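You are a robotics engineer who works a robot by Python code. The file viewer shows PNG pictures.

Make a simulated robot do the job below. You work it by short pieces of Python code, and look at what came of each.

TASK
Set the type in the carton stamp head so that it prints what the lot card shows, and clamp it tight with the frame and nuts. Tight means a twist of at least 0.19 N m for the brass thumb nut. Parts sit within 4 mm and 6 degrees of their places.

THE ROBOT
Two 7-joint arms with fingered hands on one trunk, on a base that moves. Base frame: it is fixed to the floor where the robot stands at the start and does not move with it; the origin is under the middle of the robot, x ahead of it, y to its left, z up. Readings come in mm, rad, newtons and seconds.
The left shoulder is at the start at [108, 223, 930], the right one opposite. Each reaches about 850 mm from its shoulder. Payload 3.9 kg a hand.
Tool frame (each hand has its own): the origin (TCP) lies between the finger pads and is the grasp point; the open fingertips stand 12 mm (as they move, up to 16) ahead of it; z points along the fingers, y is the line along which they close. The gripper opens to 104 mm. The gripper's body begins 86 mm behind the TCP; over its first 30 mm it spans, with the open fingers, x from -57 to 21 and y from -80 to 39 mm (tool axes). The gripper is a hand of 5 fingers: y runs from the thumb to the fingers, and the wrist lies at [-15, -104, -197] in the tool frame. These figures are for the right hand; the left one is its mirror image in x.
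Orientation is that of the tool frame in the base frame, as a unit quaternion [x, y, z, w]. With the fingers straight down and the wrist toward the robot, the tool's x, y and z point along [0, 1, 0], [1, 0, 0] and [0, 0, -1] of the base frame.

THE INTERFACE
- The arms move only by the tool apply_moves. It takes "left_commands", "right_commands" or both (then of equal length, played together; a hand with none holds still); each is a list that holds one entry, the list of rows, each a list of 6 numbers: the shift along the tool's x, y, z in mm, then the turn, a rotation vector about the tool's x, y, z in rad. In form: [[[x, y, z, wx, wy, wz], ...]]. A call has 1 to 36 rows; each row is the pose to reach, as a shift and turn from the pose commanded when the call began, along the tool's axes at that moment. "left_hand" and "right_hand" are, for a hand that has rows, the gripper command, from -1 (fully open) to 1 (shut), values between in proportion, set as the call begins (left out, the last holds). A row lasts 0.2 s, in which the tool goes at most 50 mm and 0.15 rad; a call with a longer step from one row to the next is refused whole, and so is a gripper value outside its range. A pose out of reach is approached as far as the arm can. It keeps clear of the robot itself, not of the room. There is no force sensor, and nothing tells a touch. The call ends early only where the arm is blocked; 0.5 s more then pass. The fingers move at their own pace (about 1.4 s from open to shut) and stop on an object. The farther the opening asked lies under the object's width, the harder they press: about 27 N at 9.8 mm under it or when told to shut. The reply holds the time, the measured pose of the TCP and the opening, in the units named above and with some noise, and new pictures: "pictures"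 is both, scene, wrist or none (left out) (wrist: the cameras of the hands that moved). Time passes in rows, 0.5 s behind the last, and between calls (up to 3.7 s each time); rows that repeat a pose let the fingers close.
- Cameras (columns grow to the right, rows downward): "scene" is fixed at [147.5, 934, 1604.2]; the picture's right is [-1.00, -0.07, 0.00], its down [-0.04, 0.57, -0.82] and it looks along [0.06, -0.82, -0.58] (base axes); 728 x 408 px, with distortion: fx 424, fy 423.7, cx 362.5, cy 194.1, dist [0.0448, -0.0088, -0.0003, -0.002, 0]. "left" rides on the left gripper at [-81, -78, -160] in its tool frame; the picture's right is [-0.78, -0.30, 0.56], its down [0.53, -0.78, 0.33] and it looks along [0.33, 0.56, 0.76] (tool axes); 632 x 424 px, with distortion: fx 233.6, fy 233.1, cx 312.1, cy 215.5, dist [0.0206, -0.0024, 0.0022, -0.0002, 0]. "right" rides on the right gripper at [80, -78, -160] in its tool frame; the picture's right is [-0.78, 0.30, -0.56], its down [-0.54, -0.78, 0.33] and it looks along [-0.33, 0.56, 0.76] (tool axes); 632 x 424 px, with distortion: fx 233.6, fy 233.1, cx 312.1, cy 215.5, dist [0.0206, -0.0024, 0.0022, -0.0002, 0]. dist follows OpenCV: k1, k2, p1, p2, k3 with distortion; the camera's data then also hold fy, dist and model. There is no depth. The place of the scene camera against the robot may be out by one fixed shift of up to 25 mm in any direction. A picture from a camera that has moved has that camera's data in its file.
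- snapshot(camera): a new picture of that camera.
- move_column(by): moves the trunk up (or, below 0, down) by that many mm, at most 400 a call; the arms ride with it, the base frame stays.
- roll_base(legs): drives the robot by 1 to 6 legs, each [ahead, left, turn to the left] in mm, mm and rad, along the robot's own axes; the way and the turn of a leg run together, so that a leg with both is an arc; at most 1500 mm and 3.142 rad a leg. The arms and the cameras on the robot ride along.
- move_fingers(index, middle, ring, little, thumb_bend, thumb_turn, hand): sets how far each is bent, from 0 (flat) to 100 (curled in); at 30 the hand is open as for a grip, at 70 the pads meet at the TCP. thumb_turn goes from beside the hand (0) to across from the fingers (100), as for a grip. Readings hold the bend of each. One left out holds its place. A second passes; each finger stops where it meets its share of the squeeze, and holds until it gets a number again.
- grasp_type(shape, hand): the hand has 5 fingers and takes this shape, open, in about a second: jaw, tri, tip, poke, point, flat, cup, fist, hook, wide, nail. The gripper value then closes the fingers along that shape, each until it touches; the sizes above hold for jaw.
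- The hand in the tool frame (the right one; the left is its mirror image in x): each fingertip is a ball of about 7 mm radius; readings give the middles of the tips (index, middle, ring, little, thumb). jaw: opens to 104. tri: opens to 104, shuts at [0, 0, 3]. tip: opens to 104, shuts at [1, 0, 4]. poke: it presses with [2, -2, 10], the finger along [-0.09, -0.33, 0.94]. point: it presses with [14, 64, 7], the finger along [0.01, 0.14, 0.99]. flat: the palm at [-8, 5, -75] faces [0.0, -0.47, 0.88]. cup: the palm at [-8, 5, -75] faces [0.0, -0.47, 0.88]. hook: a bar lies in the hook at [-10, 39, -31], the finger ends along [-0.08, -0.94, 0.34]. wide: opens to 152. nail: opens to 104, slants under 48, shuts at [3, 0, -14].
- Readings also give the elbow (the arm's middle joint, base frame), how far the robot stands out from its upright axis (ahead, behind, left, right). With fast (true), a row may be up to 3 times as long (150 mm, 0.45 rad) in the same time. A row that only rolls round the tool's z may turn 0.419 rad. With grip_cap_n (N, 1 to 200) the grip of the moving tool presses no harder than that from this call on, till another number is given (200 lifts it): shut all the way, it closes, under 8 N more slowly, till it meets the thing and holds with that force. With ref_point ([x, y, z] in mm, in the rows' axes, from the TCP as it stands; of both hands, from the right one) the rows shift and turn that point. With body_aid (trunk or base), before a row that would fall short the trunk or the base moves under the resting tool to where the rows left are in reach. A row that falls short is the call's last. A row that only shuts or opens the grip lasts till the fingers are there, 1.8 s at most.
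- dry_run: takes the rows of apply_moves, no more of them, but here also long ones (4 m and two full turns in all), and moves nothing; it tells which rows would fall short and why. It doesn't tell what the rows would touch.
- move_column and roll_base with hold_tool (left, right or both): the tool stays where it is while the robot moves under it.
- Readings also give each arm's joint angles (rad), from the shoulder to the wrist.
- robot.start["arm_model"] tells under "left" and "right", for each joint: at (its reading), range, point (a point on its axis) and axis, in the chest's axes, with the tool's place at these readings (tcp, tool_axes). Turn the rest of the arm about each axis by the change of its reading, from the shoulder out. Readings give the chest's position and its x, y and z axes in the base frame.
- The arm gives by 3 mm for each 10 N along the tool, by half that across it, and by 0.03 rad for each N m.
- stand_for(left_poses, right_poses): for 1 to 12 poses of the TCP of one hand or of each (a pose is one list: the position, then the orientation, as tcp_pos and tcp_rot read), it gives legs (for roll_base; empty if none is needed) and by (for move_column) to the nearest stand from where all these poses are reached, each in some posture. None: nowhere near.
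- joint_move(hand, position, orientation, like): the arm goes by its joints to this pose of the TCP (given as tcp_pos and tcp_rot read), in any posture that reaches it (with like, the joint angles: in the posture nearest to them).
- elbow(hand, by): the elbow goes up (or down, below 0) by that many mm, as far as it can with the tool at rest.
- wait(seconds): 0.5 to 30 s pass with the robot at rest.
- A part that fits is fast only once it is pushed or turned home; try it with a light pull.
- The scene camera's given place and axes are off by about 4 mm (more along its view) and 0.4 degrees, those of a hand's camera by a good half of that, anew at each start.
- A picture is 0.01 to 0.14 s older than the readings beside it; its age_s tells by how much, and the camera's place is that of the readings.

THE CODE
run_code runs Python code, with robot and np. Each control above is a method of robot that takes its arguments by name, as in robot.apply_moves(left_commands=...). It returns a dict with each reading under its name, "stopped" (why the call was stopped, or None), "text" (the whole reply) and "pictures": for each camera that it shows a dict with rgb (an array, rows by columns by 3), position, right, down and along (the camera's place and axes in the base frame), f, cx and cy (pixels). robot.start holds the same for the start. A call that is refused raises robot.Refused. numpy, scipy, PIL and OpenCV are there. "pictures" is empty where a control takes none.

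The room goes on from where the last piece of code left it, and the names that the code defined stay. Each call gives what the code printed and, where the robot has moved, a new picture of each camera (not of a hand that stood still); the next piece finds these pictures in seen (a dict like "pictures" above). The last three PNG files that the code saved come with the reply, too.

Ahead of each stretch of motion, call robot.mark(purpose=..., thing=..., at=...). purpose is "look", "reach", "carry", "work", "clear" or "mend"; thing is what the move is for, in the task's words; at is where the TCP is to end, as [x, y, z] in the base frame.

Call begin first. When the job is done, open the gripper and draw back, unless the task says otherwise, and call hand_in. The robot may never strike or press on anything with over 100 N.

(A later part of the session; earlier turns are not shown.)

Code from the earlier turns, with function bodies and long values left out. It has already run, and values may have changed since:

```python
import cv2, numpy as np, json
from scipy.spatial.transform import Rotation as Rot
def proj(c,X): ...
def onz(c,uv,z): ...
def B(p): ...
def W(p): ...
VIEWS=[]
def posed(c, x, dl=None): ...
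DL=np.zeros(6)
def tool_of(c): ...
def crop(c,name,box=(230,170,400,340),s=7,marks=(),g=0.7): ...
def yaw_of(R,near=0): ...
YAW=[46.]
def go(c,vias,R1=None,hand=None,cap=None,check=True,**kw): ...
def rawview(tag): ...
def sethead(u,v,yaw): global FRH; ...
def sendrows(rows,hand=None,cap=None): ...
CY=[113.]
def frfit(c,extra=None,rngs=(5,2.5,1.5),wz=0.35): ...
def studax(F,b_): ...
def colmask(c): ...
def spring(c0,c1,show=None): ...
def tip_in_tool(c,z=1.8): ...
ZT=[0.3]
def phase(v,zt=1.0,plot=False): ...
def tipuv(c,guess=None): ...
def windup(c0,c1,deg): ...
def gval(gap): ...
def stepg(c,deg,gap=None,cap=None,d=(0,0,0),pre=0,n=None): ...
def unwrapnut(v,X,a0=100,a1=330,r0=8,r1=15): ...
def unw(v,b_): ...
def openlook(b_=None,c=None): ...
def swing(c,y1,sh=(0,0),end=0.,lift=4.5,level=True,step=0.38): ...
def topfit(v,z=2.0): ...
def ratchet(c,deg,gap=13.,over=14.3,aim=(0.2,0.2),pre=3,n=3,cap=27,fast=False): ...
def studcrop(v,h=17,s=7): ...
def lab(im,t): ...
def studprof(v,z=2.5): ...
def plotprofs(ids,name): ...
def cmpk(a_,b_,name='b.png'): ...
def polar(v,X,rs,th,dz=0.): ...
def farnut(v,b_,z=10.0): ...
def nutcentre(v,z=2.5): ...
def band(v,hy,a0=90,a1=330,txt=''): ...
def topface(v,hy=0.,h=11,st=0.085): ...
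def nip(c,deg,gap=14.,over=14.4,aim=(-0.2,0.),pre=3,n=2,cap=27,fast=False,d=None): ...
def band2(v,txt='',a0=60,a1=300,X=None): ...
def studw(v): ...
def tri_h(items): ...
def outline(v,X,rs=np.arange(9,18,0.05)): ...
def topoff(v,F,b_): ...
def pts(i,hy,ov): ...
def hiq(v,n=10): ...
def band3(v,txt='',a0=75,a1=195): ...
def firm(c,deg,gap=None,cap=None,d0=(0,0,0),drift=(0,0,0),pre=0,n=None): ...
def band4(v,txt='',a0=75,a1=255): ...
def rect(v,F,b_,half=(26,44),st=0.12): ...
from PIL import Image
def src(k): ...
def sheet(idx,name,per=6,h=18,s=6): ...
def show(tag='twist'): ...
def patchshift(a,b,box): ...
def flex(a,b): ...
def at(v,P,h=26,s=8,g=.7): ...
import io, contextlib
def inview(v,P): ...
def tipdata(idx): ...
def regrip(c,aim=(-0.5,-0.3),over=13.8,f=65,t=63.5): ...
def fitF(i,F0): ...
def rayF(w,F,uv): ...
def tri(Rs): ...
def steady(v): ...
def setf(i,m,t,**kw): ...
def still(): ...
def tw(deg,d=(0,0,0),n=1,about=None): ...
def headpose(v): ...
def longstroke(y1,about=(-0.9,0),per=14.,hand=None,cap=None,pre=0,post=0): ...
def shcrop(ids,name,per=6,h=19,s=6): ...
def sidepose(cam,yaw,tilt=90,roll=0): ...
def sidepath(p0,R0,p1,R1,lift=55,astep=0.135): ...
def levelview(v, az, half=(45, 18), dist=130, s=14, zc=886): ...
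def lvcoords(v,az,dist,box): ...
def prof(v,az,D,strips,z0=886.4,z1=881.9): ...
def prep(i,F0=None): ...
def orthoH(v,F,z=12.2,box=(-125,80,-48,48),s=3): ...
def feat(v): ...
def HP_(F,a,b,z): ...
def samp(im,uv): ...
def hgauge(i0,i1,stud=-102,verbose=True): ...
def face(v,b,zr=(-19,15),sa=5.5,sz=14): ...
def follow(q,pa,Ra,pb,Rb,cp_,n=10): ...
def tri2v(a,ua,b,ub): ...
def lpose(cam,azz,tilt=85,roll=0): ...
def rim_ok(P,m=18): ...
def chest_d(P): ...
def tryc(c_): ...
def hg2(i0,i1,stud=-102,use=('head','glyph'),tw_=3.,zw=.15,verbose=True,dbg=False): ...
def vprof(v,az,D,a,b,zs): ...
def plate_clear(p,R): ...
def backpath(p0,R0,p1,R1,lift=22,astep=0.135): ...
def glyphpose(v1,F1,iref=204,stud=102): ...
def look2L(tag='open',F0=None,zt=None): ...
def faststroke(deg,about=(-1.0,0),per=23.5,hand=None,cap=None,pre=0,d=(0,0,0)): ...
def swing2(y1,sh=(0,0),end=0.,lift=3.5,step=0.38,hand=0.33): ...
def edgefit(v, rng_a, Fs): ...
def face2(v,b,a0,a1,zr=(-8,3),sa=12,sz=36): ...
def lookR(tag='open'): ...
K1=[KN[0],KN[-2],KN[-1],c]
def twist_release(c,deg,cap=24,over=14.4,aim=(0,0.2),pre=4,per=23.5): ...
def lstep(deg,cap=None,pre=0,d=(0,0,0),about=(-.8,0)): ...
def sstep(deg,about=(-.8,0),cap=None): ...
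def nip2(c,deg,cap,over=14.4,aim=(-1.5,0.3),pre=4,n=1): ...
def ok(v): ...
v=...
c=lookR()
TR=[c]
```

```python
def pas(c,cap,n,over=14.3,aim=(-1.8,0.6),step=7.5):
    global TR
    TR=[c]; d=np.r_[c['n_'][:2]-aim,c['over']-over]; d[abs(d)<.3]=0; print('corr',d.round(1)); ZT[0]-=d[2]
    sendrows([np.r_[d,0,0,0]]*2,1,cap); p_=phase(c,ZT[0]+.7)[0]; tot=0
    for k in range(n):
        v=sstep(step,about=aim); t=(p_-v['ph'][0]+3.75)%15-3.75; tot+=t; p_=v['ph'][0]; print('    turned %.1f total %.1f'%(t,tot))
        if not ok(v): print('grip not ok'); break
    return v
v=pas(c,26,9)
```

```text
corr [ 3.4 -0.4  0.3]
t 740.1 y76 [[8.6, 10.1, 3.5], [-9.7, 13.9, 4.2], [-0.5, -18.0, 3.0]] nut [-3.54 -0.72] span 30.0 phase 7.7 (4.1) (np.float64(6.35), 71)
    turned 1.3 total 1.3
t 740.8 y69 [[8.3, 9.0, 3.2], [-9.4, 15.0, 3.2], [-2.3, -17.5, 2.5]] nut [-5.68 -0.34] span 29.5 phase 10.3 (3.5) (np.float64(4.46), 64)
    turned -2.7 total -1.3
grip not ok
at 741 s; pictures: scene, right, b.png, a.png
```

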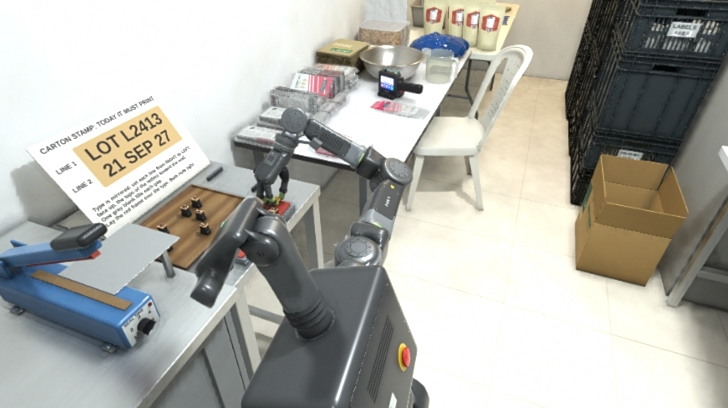

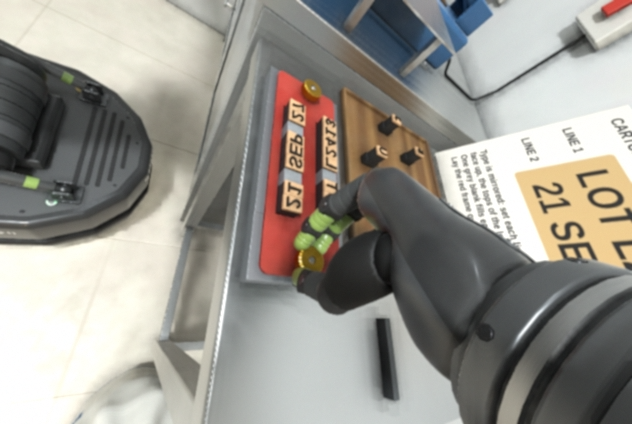

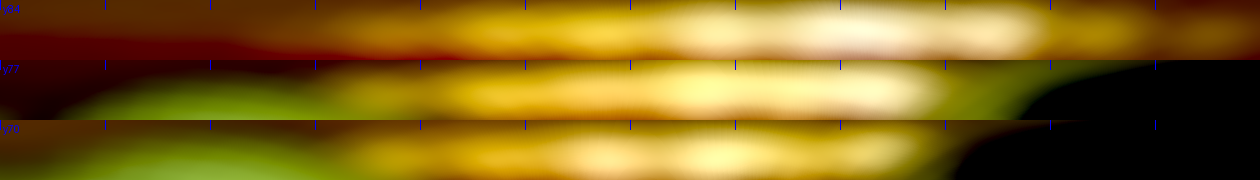

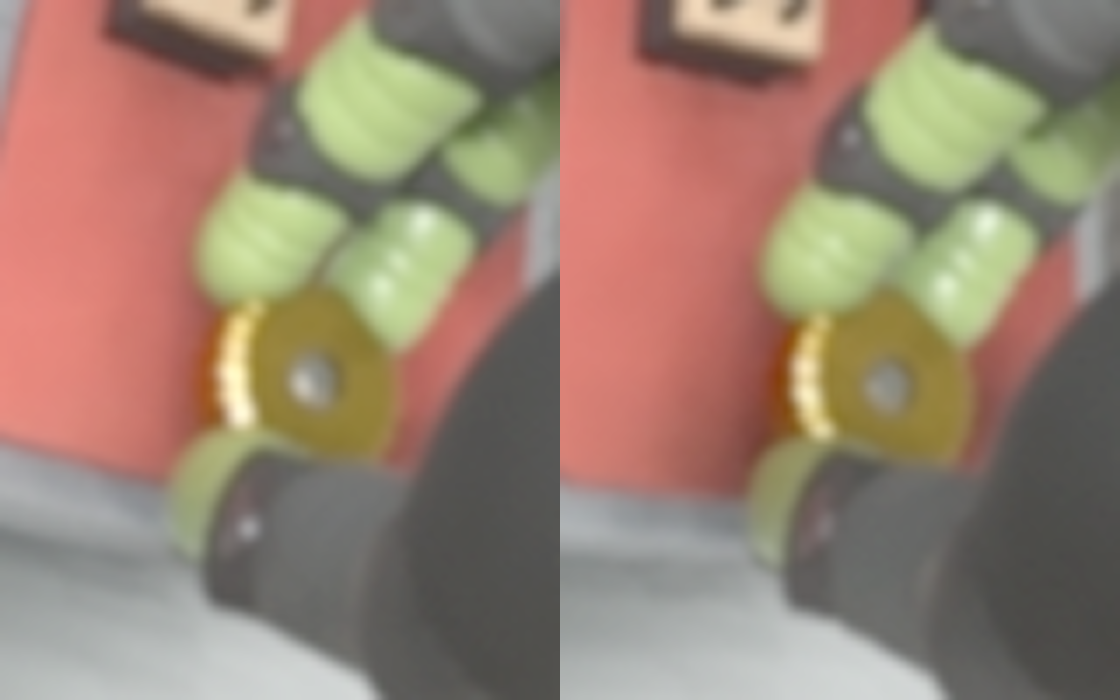

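```python
for i in (225,226,227,228,229,230,232,233):
    w=prep(i)
    try: n_=tip_in_tool(w,2.0)[1][:2]
    except Exception: n_=None
    print(i,w['tag'],'y%.0f'%yaw_of(w['R'],20),B(w['tcp']).round(1),w['tips'][[0,1,4]].tolist(),n_)
spring(VIEWS[226],VIEWS[225]); print(windup(VIEWS[226],VIEWS[227],12))
Image.fromarray(np.hstack([crop(VIEWS[i],None,box=(265,205,345,305),s=5,g=.6) for i in (225,226,227)])).save('a.png')
```

```text
225 offset open y27 [455.2 357.1 897. ] [[9.1, 22.9, 4.0], [-8.3, 23.6, 3.4], [-1.4, -25.1, 3.3]] [-4.61  0.7 ]
226 pinch y27 [457.3 357.1 897.8] [[9.1, 22.9, 4.0], [-10.5, 15.6, 0.4], [0.9, -18.7, 4.3]] [-4.31 -1.37]
227 pinch y15 [458.5 357.4 898.2] [[9.1, 22.9, 4.0], [-11.2, 14.3, 0.7], [0.5, -21.3, 5.0]] [-3.02 -2.06]
228 at nut L y47 [452.4 354.8 897.1] [[9.1, 22.9, 4.0], [-8.8, 24.5, 3.9], [0.1, -24.9, 3.1]] [-5.62  3.27]
229 at nut L y47 [455.4 354.7 896.6] [[9.1, 22.9, 4.0], [-8.8, 24.5, 3.9], [0.7, -25.8, 4.3]] [-2.98  0.68]
230 twist y25 [456.6 352.6 896.1] [[9.3, 12.2, 3.2], [-9.8, 12.6, 3.0], [-5.5, -8.4, 1.1]] [-0.85  4.53]
232 offset open y25 [458.5 357.6 898.3] [[9.4, 24.9, 4.1], [-7.9, 25.4, 3.9], [-0.5, -28.5, 3.8]] [-4.27  0.94]
233 pinch y25 [457.  361.8 895.6] [[8.7, 10.1, 1.1], [-9.5, 12.4, 1.6], [5.3, -1.8, -2.6]] [-2.33 -3.22]
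n 221 near 3 turn deg (u,v,z) [-0.141 -0.025 -0.03 ] TCP shift [-1.18 -0.76 -1.04] sd [0.01 0.01 0.01 0.06 0.07 0.08] mad 0.07 -> twist 0.02 N m
      wind-up +0.39 deg (0.34 / 0.43)
0.3857178322675203
at 741 s; pictures: a.png
```

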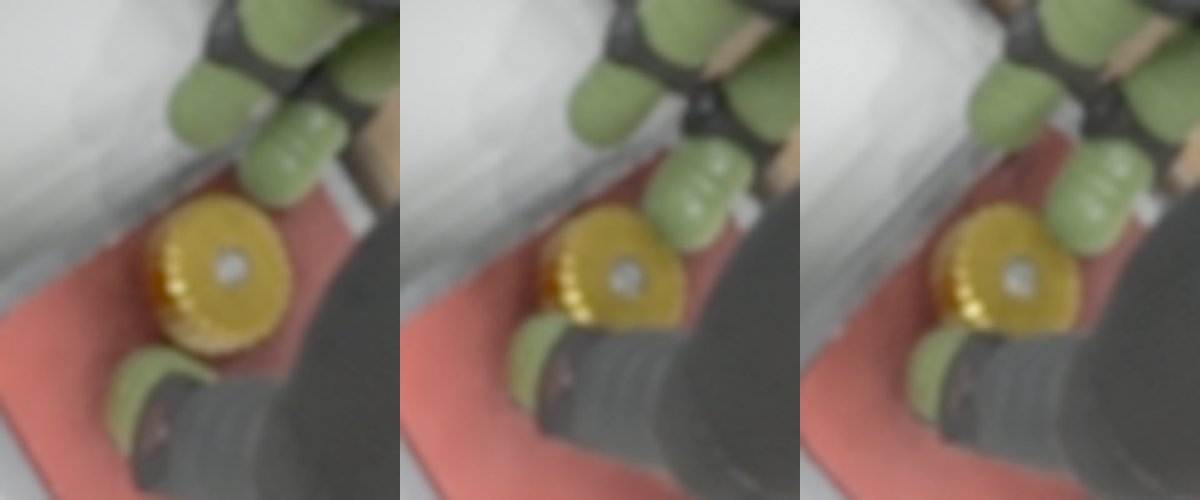

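```python
n_=v['n_'][:2]; a=np.radians(29); aim=np.array([-.5,.4]); sh=n_-Rot.from_rotvec([0,0,a]).apply(np.r_[aim,0])[:2]
rows=[np.r_[sh*.15,0,0,0,0],np.r_[sh,-1.,0,0,0],np.r_[sh,-1.,0,0,a*.5],np.r_[sh,0,0,0,a]]
sendrows(rows,0.33); CY[0]-=29; YAW[0]=CY[0]
c=lookR(); K1.append(c)
```

```text
frame [451.86 252.27 882.29 -89.97] 40 sd [0.08 0.1  0.1  0.05] rms 0.07
over frame 13.82 stud axis in tool [2.17 0.76] stud tip [ 1.55 -0.43] knurl 10.6 0.3 3.1 tool z [-0.    -0.001 -1.   ] [[8.2, 24.9, 4.1], [-8.9, 24.9, 4.0], [-0.6, -26.5, 3.5]]
   stud (np.float64(5.42), 65) phase on head 10.5
at 743 s; pictures: scene, right, a.png
```

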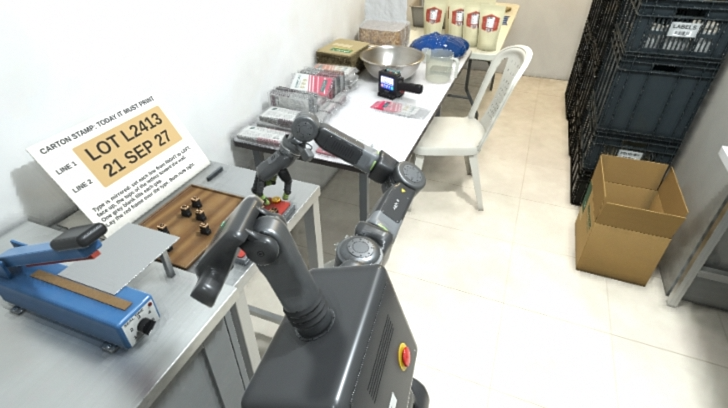

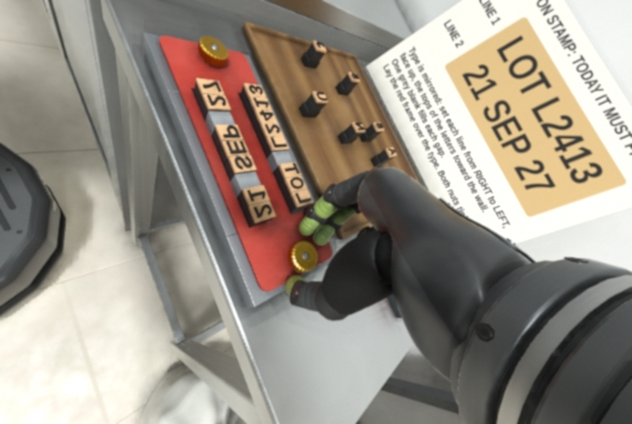

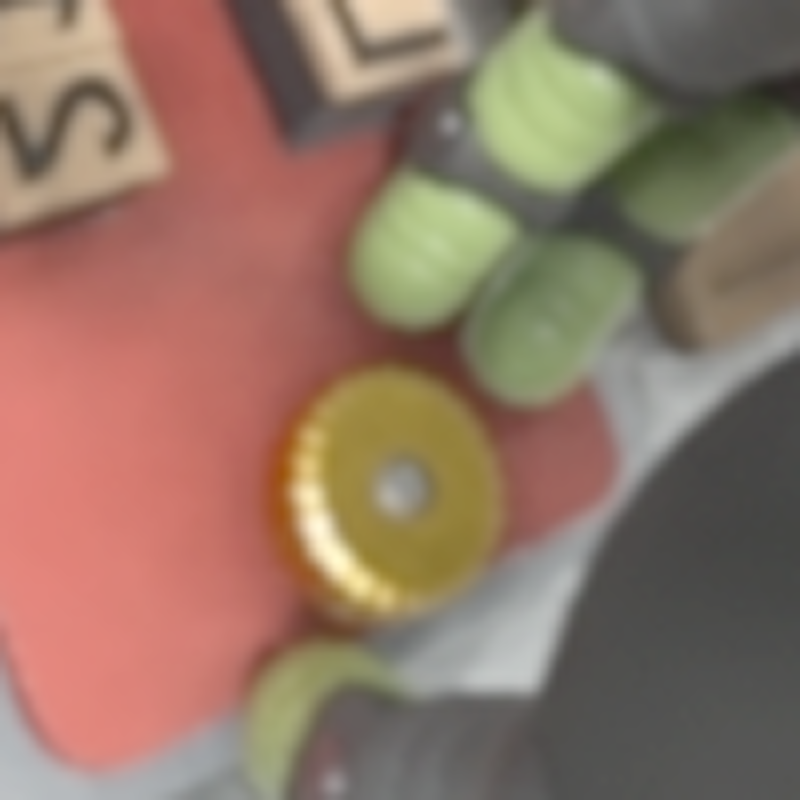

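```python
i0=[i for i,w in enumerate(VIEWS) if w is K1[4]][0]
cmd=[96,73.5,51,45,39,29,19,9,-1,-11,-25,86,68,68,60.5,53,45.5,38,30.5,23,15.5,8,.5,84,76.5,69,40]
print(len(VIEWS)-i0,len(cmd)); cum=0
for k,(w,y) in enumerate(zip(VIEWS[i0:],cmd)):
    s=''
    if k and abs(cmd[k-1]-y)<=23:
        with contextlib.redirect_stdout(io.StringIO()):
            try: wv=windup(VIEWS[i0+k-1],w,cmd[k-1]-y) if cmd[k-1]!=y else spring(VIEWS[i0+k-1],w)[2]
            except Exception as e: wv=np.nan
        cum+=wv; s='vision %+.2f cum %+.2f'%(wv,cum)
    else: cum=0
    print(i0+k,w['tag'],y,'lag tcp %.2f cam %.2f'%(yaw_of(w['R'],y)-y,yaw_of(w['tR'],y)-y),s,'thumb x',w['tips'][4,0])
```

```text
27 27
363 open 96 lag tcp 0.29 cam 0.43  thumb x -0.1
364 twist 73.5 lag tcp 0.17 cam 0.37 vision +0.14 cum +0.14 thumb x 0.5
365 twist 51 lag tcp 0.13 cam 0.26 vision +0.10 cum +0.24 thumb x 0.8
366 twist 45 lag tcp 0.07 cam 0.17 vision -0.05 cum +0.19 thumb x 0.8
367 twist 39 lag tcp 0.19 cam 0.26 vision +0.27 cum +0.46 thumb x 0.8
368 twist 29 lag tcp 0.28 cam 0.33 vision +0.04 cum +0.50 thumb x 0.8
369 twist 19 lag tcp 0.30 cam 0.39 vision +0.21 cum +0.71 thumb x 0.8
370 twist 9 lag tcp 0.08 cam 0.21 vision -0.22 cum +0.49 thumb x 0.8
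371 twist -1 lag tcp 0.20 cam 0.23 vision +0.16 cum +0.65 thumb x 0.8
372 twist -11 lag tcp 0.34 cam 0.19 vision -0.24 cum +0.42 thumb x 0.8
373 twist -25 lag tcp 0.13 cam 0.17 vision +0.10 cum +0.52 thumb x -3.0
374 open 86 lag tcp 0.21 cam 0.35  thumb x 0.1
375 nip 68 lag tcp 0.38 cam 0.35 vision +0.06 cum +0.06 thumb x -1.0
376 released 68 lag tcp 0.38 cam 0.44 vision +0.08 cum +0.15 thumb x -0.1
377 twist 60.5 lag tcp 0.37 cam 0.45 vision +0.01 cum +0.16 thumb x -1.0
378 twist 53 lag tcp 0.49 cam 0.52 vision +0.12 cum +0.28 thumb x -1.1
379 twist 45.5 lag tcp 0.65 cam 0.84 vision +0.42 cum +0.71 thumb x -1.5
380 twist 38 lag tcp 0.52 cam 0.57 vision -0.09 cum +0.61 thumb x -3.8
381 twist 30.5 lag tcp 0.41 cam 0.46 vision -0.07 cum +0.55 thumb x -3.8
382 twist 23 lag tcp 0.59 cam 0.63 vision +0.35 cum +0.90 thumb x -4.5
383 twist 15.5 lag tcp 0.39 cam 0.47 vision +0.07 cum +0.97 thumb x -1.5
384 twist 8 lag tcp 0.51 cam 0.54 vision +0.10 cum +1.08 thumb x -1.5
385 twist 0.5 lag tcp 0.51 cam 0.58 vision -0.01 cum +1.07 thumb x 2.8
386 open 84 lag tcp 0.23 cam 0.35  thumb x -0.1
387 twist 76.5 lag tcp 0.40 cam 0.32 vision +0.11 cum +0.11 thumb x -0.5
388 twist 69 lag tcp 0.57 cam 0.66 vision +0.20 cum +0.31 thumb x -2.3
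389 open 40 lag tcp 0.18 cam 0.25  thumb x -0.6
at 743 s; pictures: none, as the robot has not moved
```

```python
def camyaw(n=12):
    ys=[]
    for _ in range(n):
        q=robot.snapshot(camera='right'); w=q['pictures']['right']; w=posed(w,np.zeros(6),DL); p,R=tool_of(w); ys.append(yaw_of(R,CY[0])-CY[0])
    return np.array(ys),q
ys,q=camyaw(); print(ys.round(2),ys.mean(),[k for k in q if k!='pictures'])
print([ (i,VIEWS[i]['tag'],round(yaw_of(VIEWS[i]['R'],y)-y,2),round(yaw_of(VIEWS[i]['tR'],y)-y,2)) for i,y in ((349,90),(350,90),(351,-7.5),(352,-7.5),(353,90),(354,52.5),(355,52.5),(356,90),(357,90),(358,52.5),(359,52.5))])
```

```text
[0.25 0.25 0.25 0.25 0.25 0.25 0.25 0.25 0.25 0.25 0.25 0.25] 0.24836860868810362 ['stopped', 'text', 'taken']
[(349, 'hover nut L', np.float64(0.05), np.float64(0.14)), (350, 'open', np.float64(0.05), np.float64(0.15)), (351, 'strokeend', np.float64(-0.08), np.float64(0.04)), (352, 'released', np.float64(0.02), np.float64(0.03)), (353, 'open', np.float64(-0.06), np.float64(-0.07)), (354, 'strokeend', np.float64(0.32), np.float64(0.25)), (355, 'released', np.float64(0.06), np.float64(0.18)), (356, 'hover nut R', np.float64(-0.19), np.float64(-0.19)), (357, 'open', np.float64(-0.19), np.float64(-0.09)), (358, 'strokeend', np.float64(-0.61), np.float64(-0.34)), (359, 'released', np.float64(-0.55), np.float64(-0.44))]
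at 743 s; pictures: none, as the robot has not moved
```

```python
def pas(c,cap,n,over=14.2,aim=(-0.3,0.4),step=7.5,base=None):
    global TR
    base=yaw_of(c['tR'],CY[0])-CY[0] if base is None else base
    TR=[c]; d=np.r_[c['n_'][:2]-aim,c['over']-over]; d[abs(d)<.3]=0; print('corr',d.round(1),'base lag %.2f'%base); ZT[0]-=d[2]
    sendrows([np.r_[d,0,0,0]]*2,1,cap); p_=phase(c,ZT[0]+.7)[0]; tot=0
    for k in range(n):
        v=sstep(step,about=aim); t=(p_-v['ph'][0]+3.75)%15-3.75; tot+=t; p_=v['ph'][0]; lag=yaw_of(v['tR'],CY[0])-CY[0]-base
        print('    turned %.1f total %.1f   twist %.2f N m'%(t,tot,np.radians(lag)/.03))
        if not ok(v): print('grip not ok'); break
    return v
v=pas(c,26,7,base=.27)
```

```text
corr [ 1.8 -0.8 -0.4] base lag 0.27
t 744.6 y32 [[9.3, 13.9, 3.6], [-9.1, 15.1, 3.1], [-1.0, -15.7, 2.1]] nut [-1.5   1.44] span 30.2 phase 11.9 (6.2) (np.float64(6.04), 26)
    turned -1.3 total -1.3   twist -0.03 N m
t 745.3 y25 [[9.4, 13.0, 3.4], [-6.9, 14.7, 3.9], [-3.4, -16.9, 1.1]] nut [-1.53  0.77] span 30.8 phase 12.3 (6.4) (np.float64(4.69), 62)
    turned -0.5 total -1.7   twist 0.04 N m
t 746.0 y18 [[9.4, 13.0, 3.4], [-7.8, 15.1, 3.7], [-4.3, -15.9, 2.6]] nut [-1.83  1.  ] span 30.0 phase 10.7 (5.6) (np.float64(4.92), 50)
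    turned 1.6 total -0.1   twist 0.26 N m
t 746.7 y10 [[9.4, 14.1, 4.0], [-12.6, 12.9, 3.1], [-2.4, -14.8, 2.3]] nut [-0.49  1.77] span 28.3 phase 4.5 (6.5) (np.float64(4.73), 44)
    turned 6.2 total 6.1   twist 0.16 N m
t 747.4 y2 [[11.4, 12.7, 3.9], [-12.6, 12.9, 3.1], [-3.3, -14.5, 2.7]] nut [-0.19  2.15] span 27.3 phase 5.0 (7.3) (np.float64(5.49), 35)
    turned -0.5 total 5.6   twist 0.16 N m
t 748.1 y-5 [[9.6, 12.5, 3.8], [-12.6, 12.9, 3.1], [-3.3, -14.5, 2.7]] nut [-0.84  1.98] span 27.2 phase 10.4 (7.4) (np.float64(4.47), 47)
    turned 9.6 total 15.2   twist 0.40 N m
t 748.8 y-12 [[7.3, 15.9, 5.0], [-11.2, 10.3, 2.9], [0.4, -15.8, 1.5]] nut [2.23 1.48] span 28.9 phase 0.3 (4.3) (np.float64(5.51), 35)
    turned 10.1 total 25.3   twist 0.19 N m
at 749 s; pictures: scene, right, b.png, a.png
```

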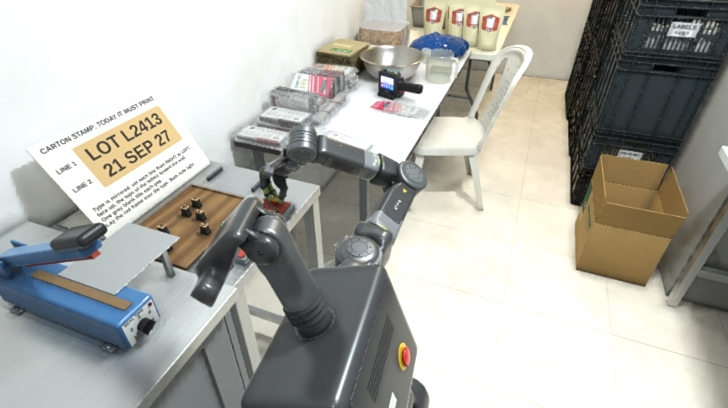

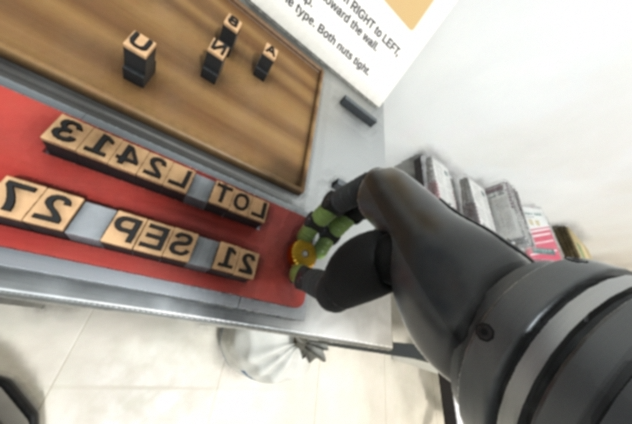

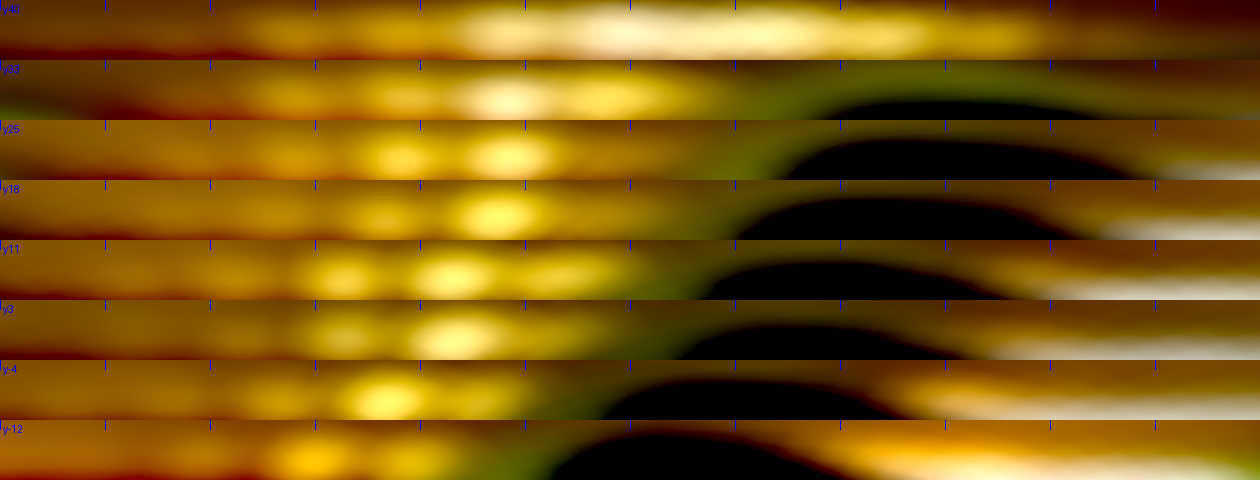

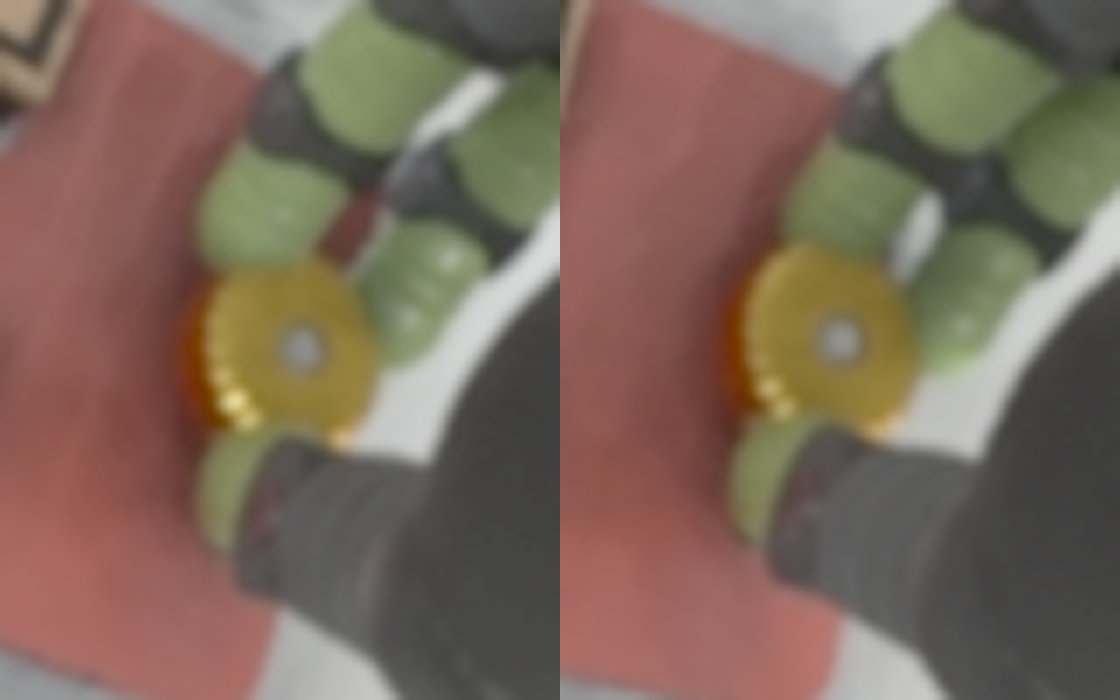

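```python
for k in range(3):
    p_=v['ph'][0]; v=sstep(7.5,about=tuple(v['n_'][:2]*.5)); lag=yaw_of(v['tR'],CY[0])-CY[0]-.2
    print('    turned %.1f  twist %.2f N m'%((p_-v['ph'][0]+3.75)%15-3.75,np.radians(lag)/.03))
    if not ok(v): print('grip not ok'); break
Image.fromarray(np.vstack([band4(w,'y%.0f'%yaw_of(w['R'],20),30,210) for w in TR[-6:]])).save('b.png')
```

```text
t 749.7 y-20 [[7.3, 15.9, 5.0], [-9.3, 11.4, 3.6], [1.7, -15.0, 2.4]] nut [3.61 1.09] span 28.6 phase 8.8 (5.4) (np.float64(5.9), 33)
    turned 6.5  twist 0.06 N m
t 750.3 y-28 [[7.3, 15.9, 5.0], [-9.3, 11.4, 3.6], [-1.6, -14.6, 1.9]] nut [4.28 0.97] span 28.2 phase 8.6 (1.8) (np.float64(5.5), 45)
    turned 0.2  twist 0.13 N m
grip not ok
at 750 s; pictures: scene, right, a.png, b.png
```

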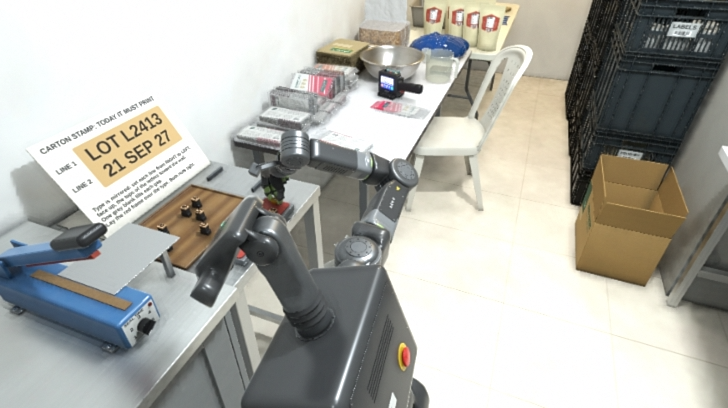

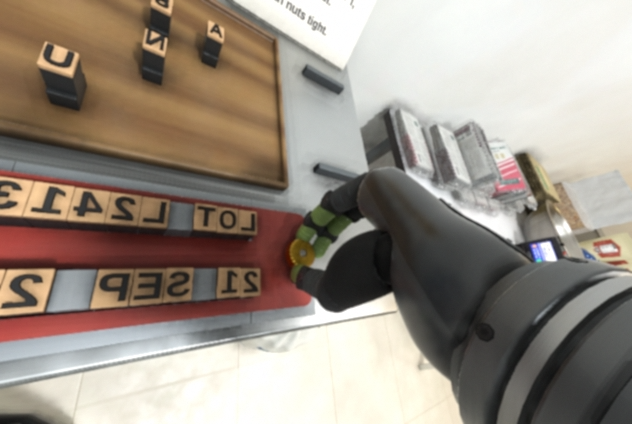

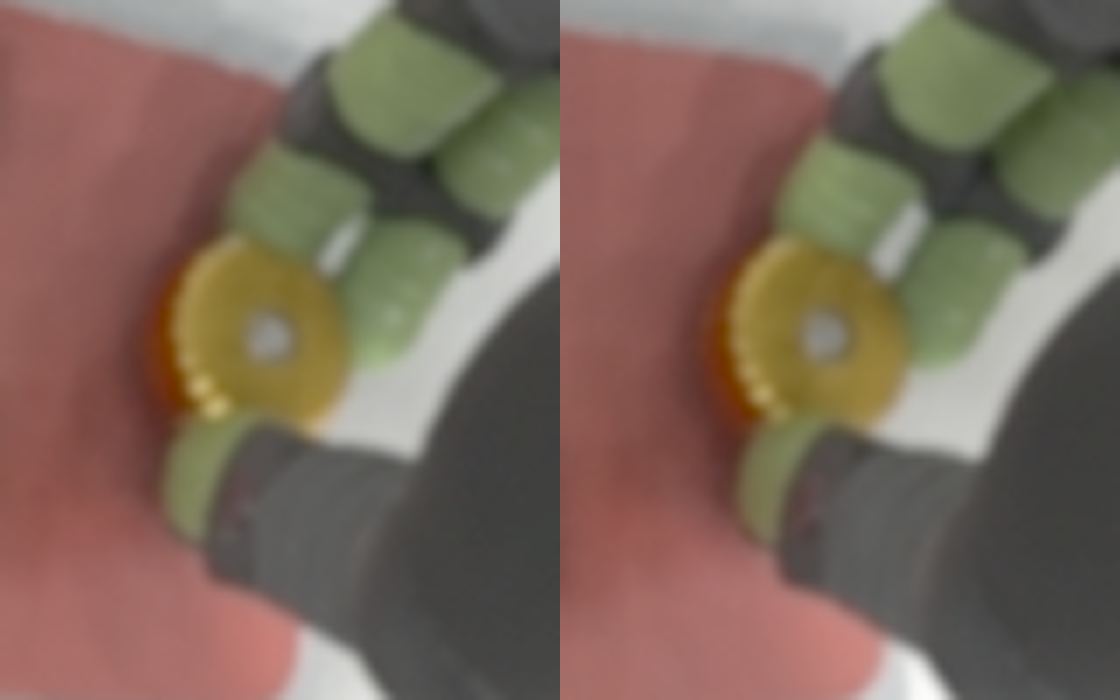

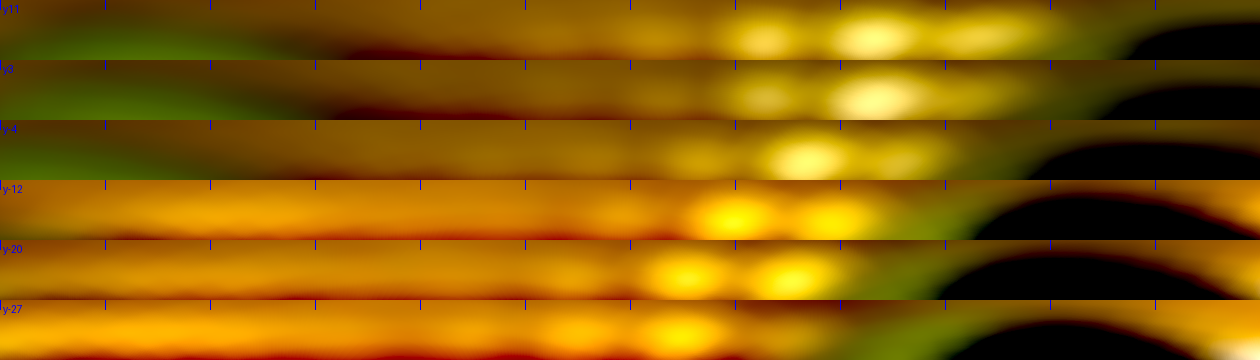

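```python
swing2(45,sh=(3.0,1.0))
c=lookR(); K1.append(c); print('lag %.2f'%(yaw_of(c['tR'],CY[0])-CY[0]))
ix=lambda w:[i for i,q in enumerate(VIEWS) if q is w][0]
shcrop([240,311,321,ix(K1[-2]),ix(K1[-1]),208,229,355],'a.png',per=8,h=10,s=9)
```

```text
swing t 752.3 7 rows None
frame [454.26 256.23 881.11 -89.56] 41 sd [0.09 0.1  0.1  0.05] rms 0.09
over frame 13.37 stud axis in tool [0.98 3.71] stud tip [0.29 2.56] knurl 5.3 4.8 3.6 tool z [-0.    -0.001 -1.   ] [[7.9, 24.9, 3.4], [-9.2, 24.8, 3.3], [-0.8, -25.6, 3.1]]
   stud (np.float64(5.26), 40) phase on head 4.9
lag 0.52
at 752 s; pictures: scene, right, a.png
```

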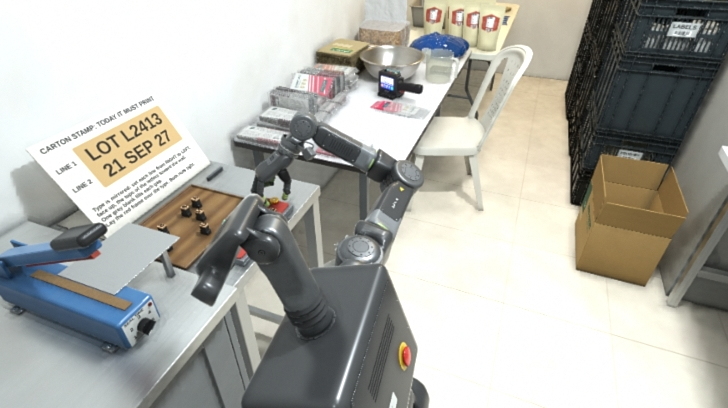

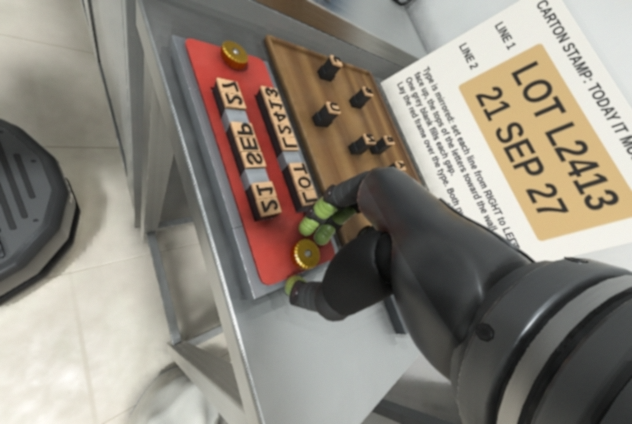

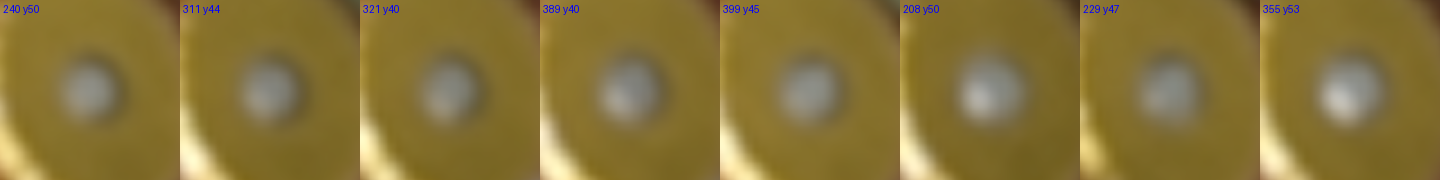

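```python
v=pas(c,26,9,over=14.0,aim=(-0.6,0.6),base=.35)
```

```text
corr [ 0.9  2.  -0.6] base lag 0.35
t 754.1 y38 [[7.4, 11.6, 4.0], [-7.9, 16.0, 4.0], [-0.8, -16.3, 3.3]] nut [-2.67  0.43] span 30.1 phase 6.7 (5.4) (np.float64(4.9), 73)
    turned -1.4 total -1.4   twist 0.13 N m
t 754.8 y30 [[9.5, 10.7, 3.2], [-7.0, 17.2, 3.9], [-3.3, -16.0, 3.4]] nut [-4.18  0.82] span 29.9 phase 6.6 (5.1) (np.float64(5.61), 50)
    turned 0.1 total -1.3   twist 0.17 N m
t 755.5 y22 [[8.6, 10.0, 3.4], [-8.9, 17.0, 3.7], [-3.3, -16.0, 3.4]] nut [-4.56  1.04] span 29.5 phase 6.0 (5.7) (np.float64(4.97), 61)
    turned 0.6 total -0.7   twist 0.34 N m
grip not ok
at 755 s; pictures: scene, right, b.png, a.png
```

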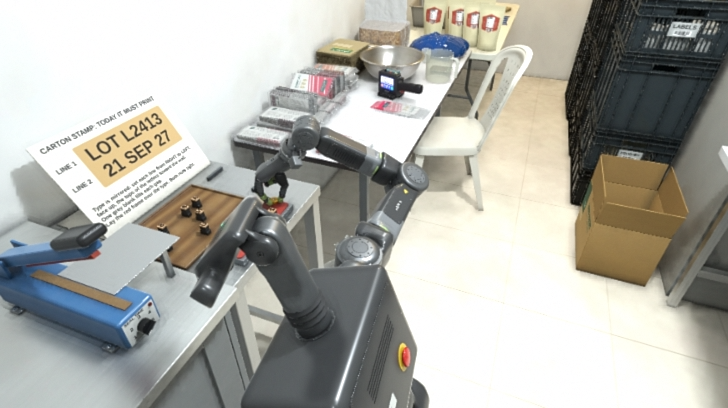

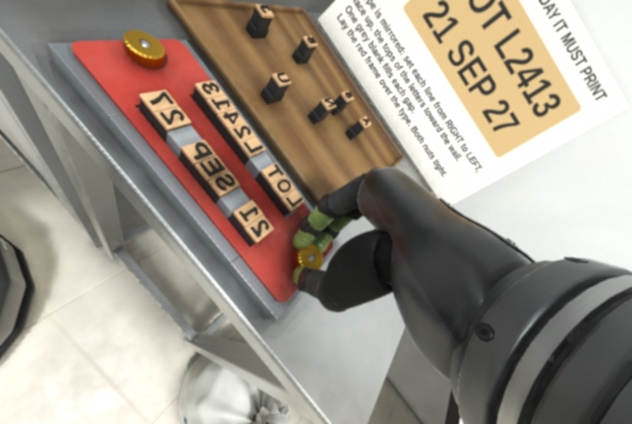

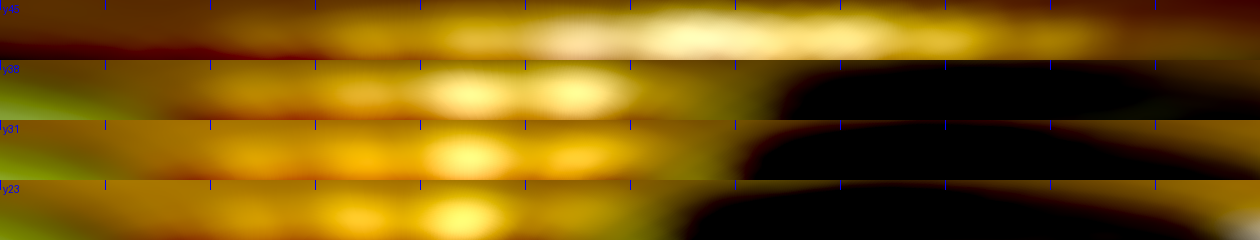

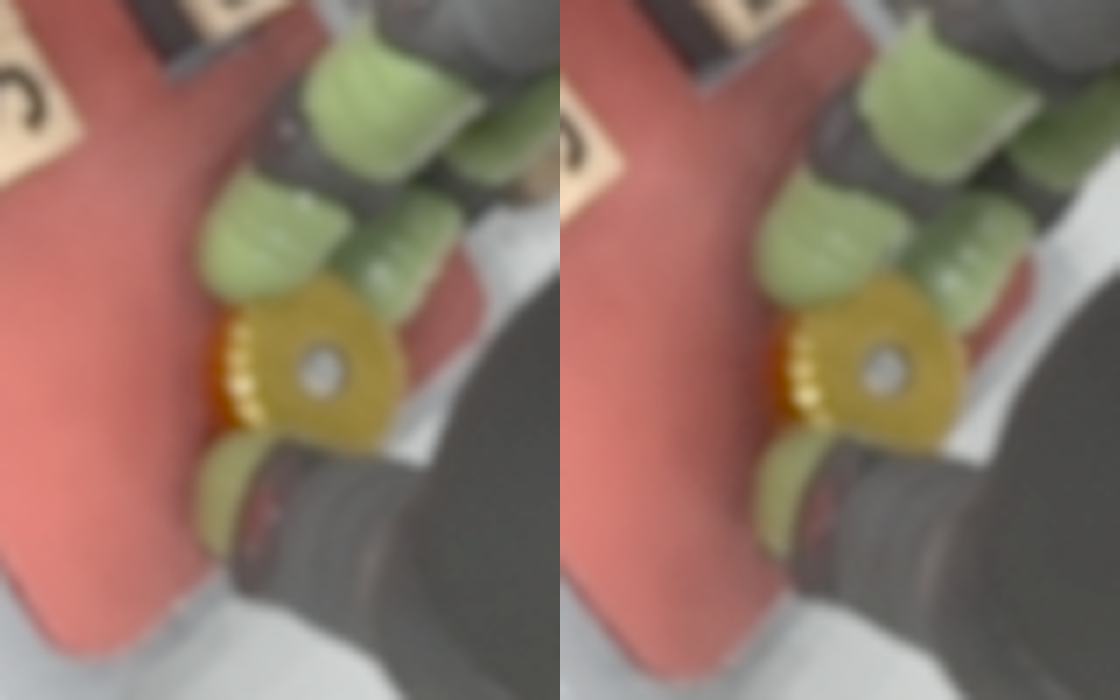

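```python
def ok(v):
    T=v['tips'][[0,1,4]]; span=(T[0,1]+T[1,1])/2-T[2,1]; return span>25.5 and -4.8<T[2,0]-v['n_'][0]<6 and -6.5<v['n_'][0]<4.5 and abs(v['n_'][1])<4.5
def more(v,n,base,step=7.5):
    for k in range(n):
        p_=v['ph'][0]; v=sstep(step,about=(-1.,.6)); lag=yaw_of(v['tR'],CY[0])-CY[0]-base
        print('    turned %.1f  twist %.2f N m'%((p_-v['ph'][0]+3.75)%15-3.75,np.radians(lag)/.03))
        if not ok(v): print('grip not ok'); break
    return v
v=more(v,5,.35)
```

```text
t 756.1 y15 [[6.6, 8.5, 2.5], [-8.9, 1.5, -3.1], [7.5, 4.0, -5.7]] nut [-6.96 -2.38] span 1.0 phase 6.0 (2.9) (np.float64(1.51), 19)
    turned -0.0  twist -0.02 N m
grip not ok
at 756 s; pictures: scene, right, b.png, a.png
```

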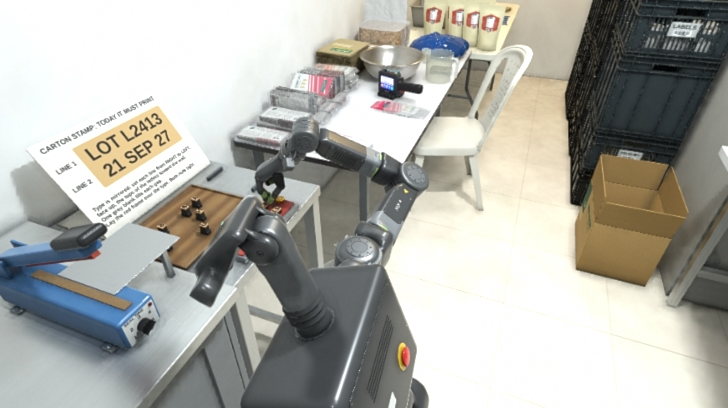

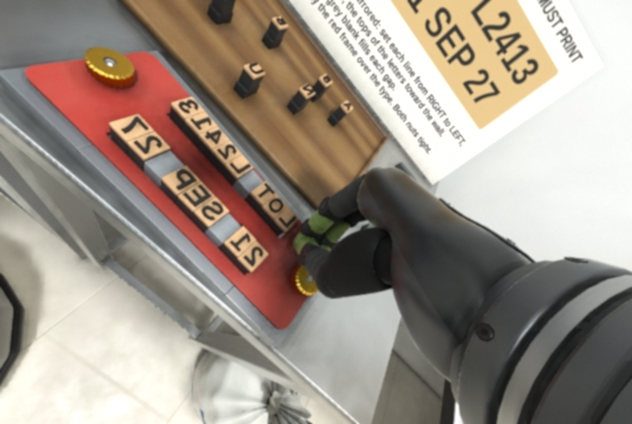

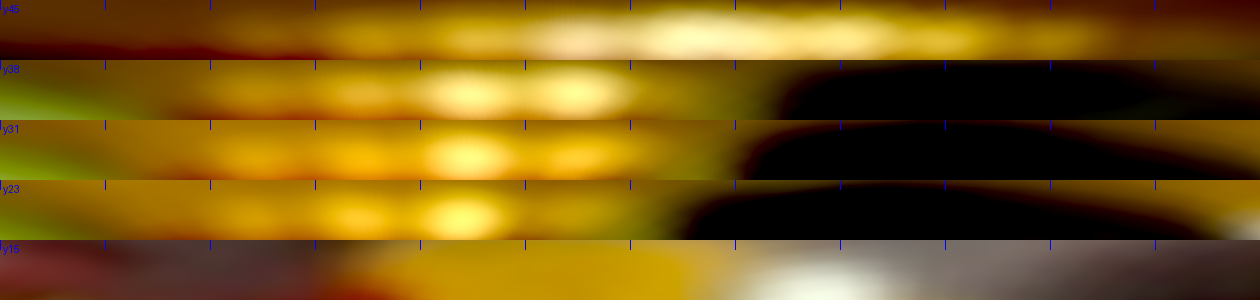

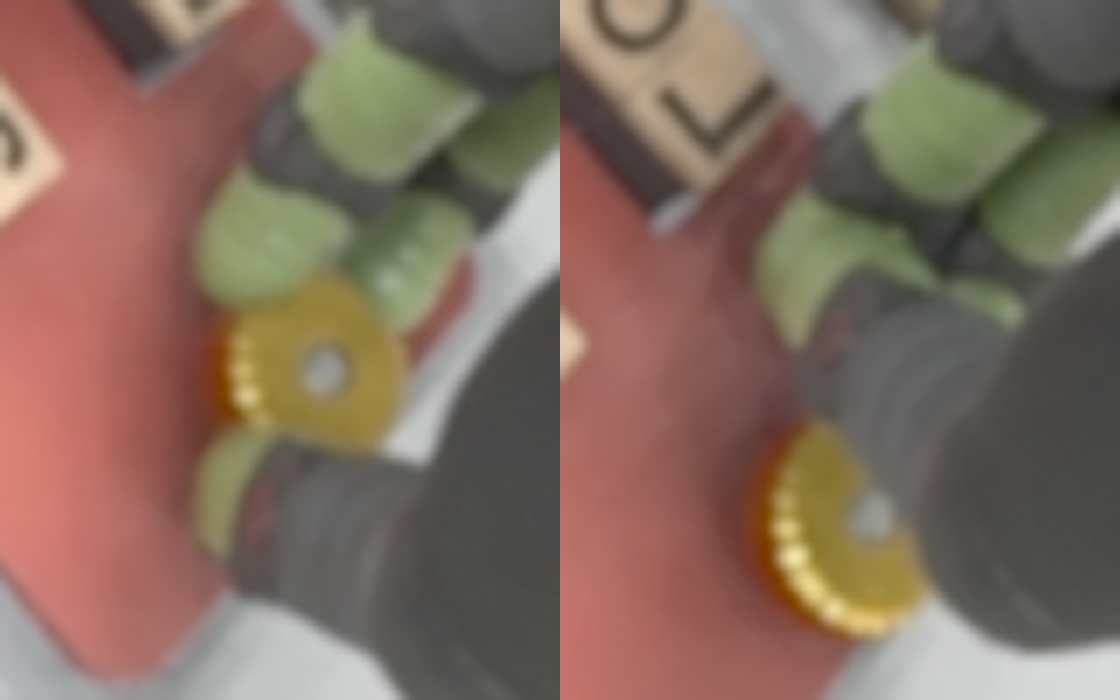

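```python
X1=B(np.array(onz(v,np.array([309.7,279.]),894.3)).ravel()); X2=B(np.array(onz(v,np.array([110.,62.]),894.3)).ravel()); print(X1.round(1),X2.round(1),np.linalg.norm(X2-X1))
d=X2-X1; hy=np.degrees(np.arctan2(-d[0],d[1])); e=d/np.linalg.norm(d); sethead(X1[0]+102*e[0],X1[1]+102*e[1],hy)
F,M=frfit(v,colmask(v),(4,2,1.2),0.05); assert len(M)>20; sethead(F[0]+.2,F[1]+.2,F[3]+90); N=B(studax(F,-102))+[0,-1.2,0]; print(N)
for a_,b_ in ((-120,-48),(120,-48)): print(B(HP_(F,np.array(float(a_)),np.array(float(b_)),0.)).round(0))
robot.mark(purpose='mend',thing='stamp head',at=[float(x) for x in W(np.array([N[0],N[1],897]))])
sendrows([np.r_[0,0,-4,0,0,0],np.r_[0,0,-12,0,0,0],np.r_[0,0,-18,0,0,0]])
w=rawview('lifted'); go(w,[(N[0],N[1],914,5),(N[0],N[1],910,5)],hand=0.33,blend=3); CY[0]=5
c=hiq(rawview('hover nut R'),6); VIEWS[-1]=c; F,M=frfit(c,colmask(c),(4,2,1.2),0.05); c['F']=F; ax=studax(F,-102); ov=c['tp'][2]-F[2]
uv=tipuv(c,proj(c,ax+[0,0,12.2])); X=np.array(onz(c,uv,F[2]+12.2)).ravel(); nt=c['tR'].T@(X-c['tp'])
print('over',ov,'stud',nt.round(2),c['tips'][[0,1,4]].tolist())
crop(c,'a.png',box=(245,195,365,315),s=8,g=.6,marks=[uv[None]])
```

```text
[443.4 142.  894.3] [453.3 345.7 894.3] 203.97687396911164
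frame [448.47 245.45 881.82 -92.8 ] 58 sd [0.05 0.05 0.06 0.03] rms 0.07
[443.692 142.563 881.817]
[395. 128. 882.]
[406. 368. 882.]
t 758.9 B [444.7 143.5 910.2] err [1.  0.9 0.2] rot err deg [ 0.06  0.1  -0.07] gap 33.1 tips [8.6, 24.2, 3.8] [0.4, -25.0, 2.4] q [2.011, 1.784, -1.026, 2.093, 1.653, -1.532, 0.367] stopped None
5 rows
frame [448.02 245.39 881.8  -92.79] 45 sd [0.06 0.12 0.15 0.04] rms 0.07
over 28.606583435305424 stud [-1.09 -0.77 16.41] [[8.6, 24.2, 3.8], [-7.7, 24.0, 4.0], [0.4, -25.0, 2.4]]
at 759 s; pictures: scene, right, a.png
```

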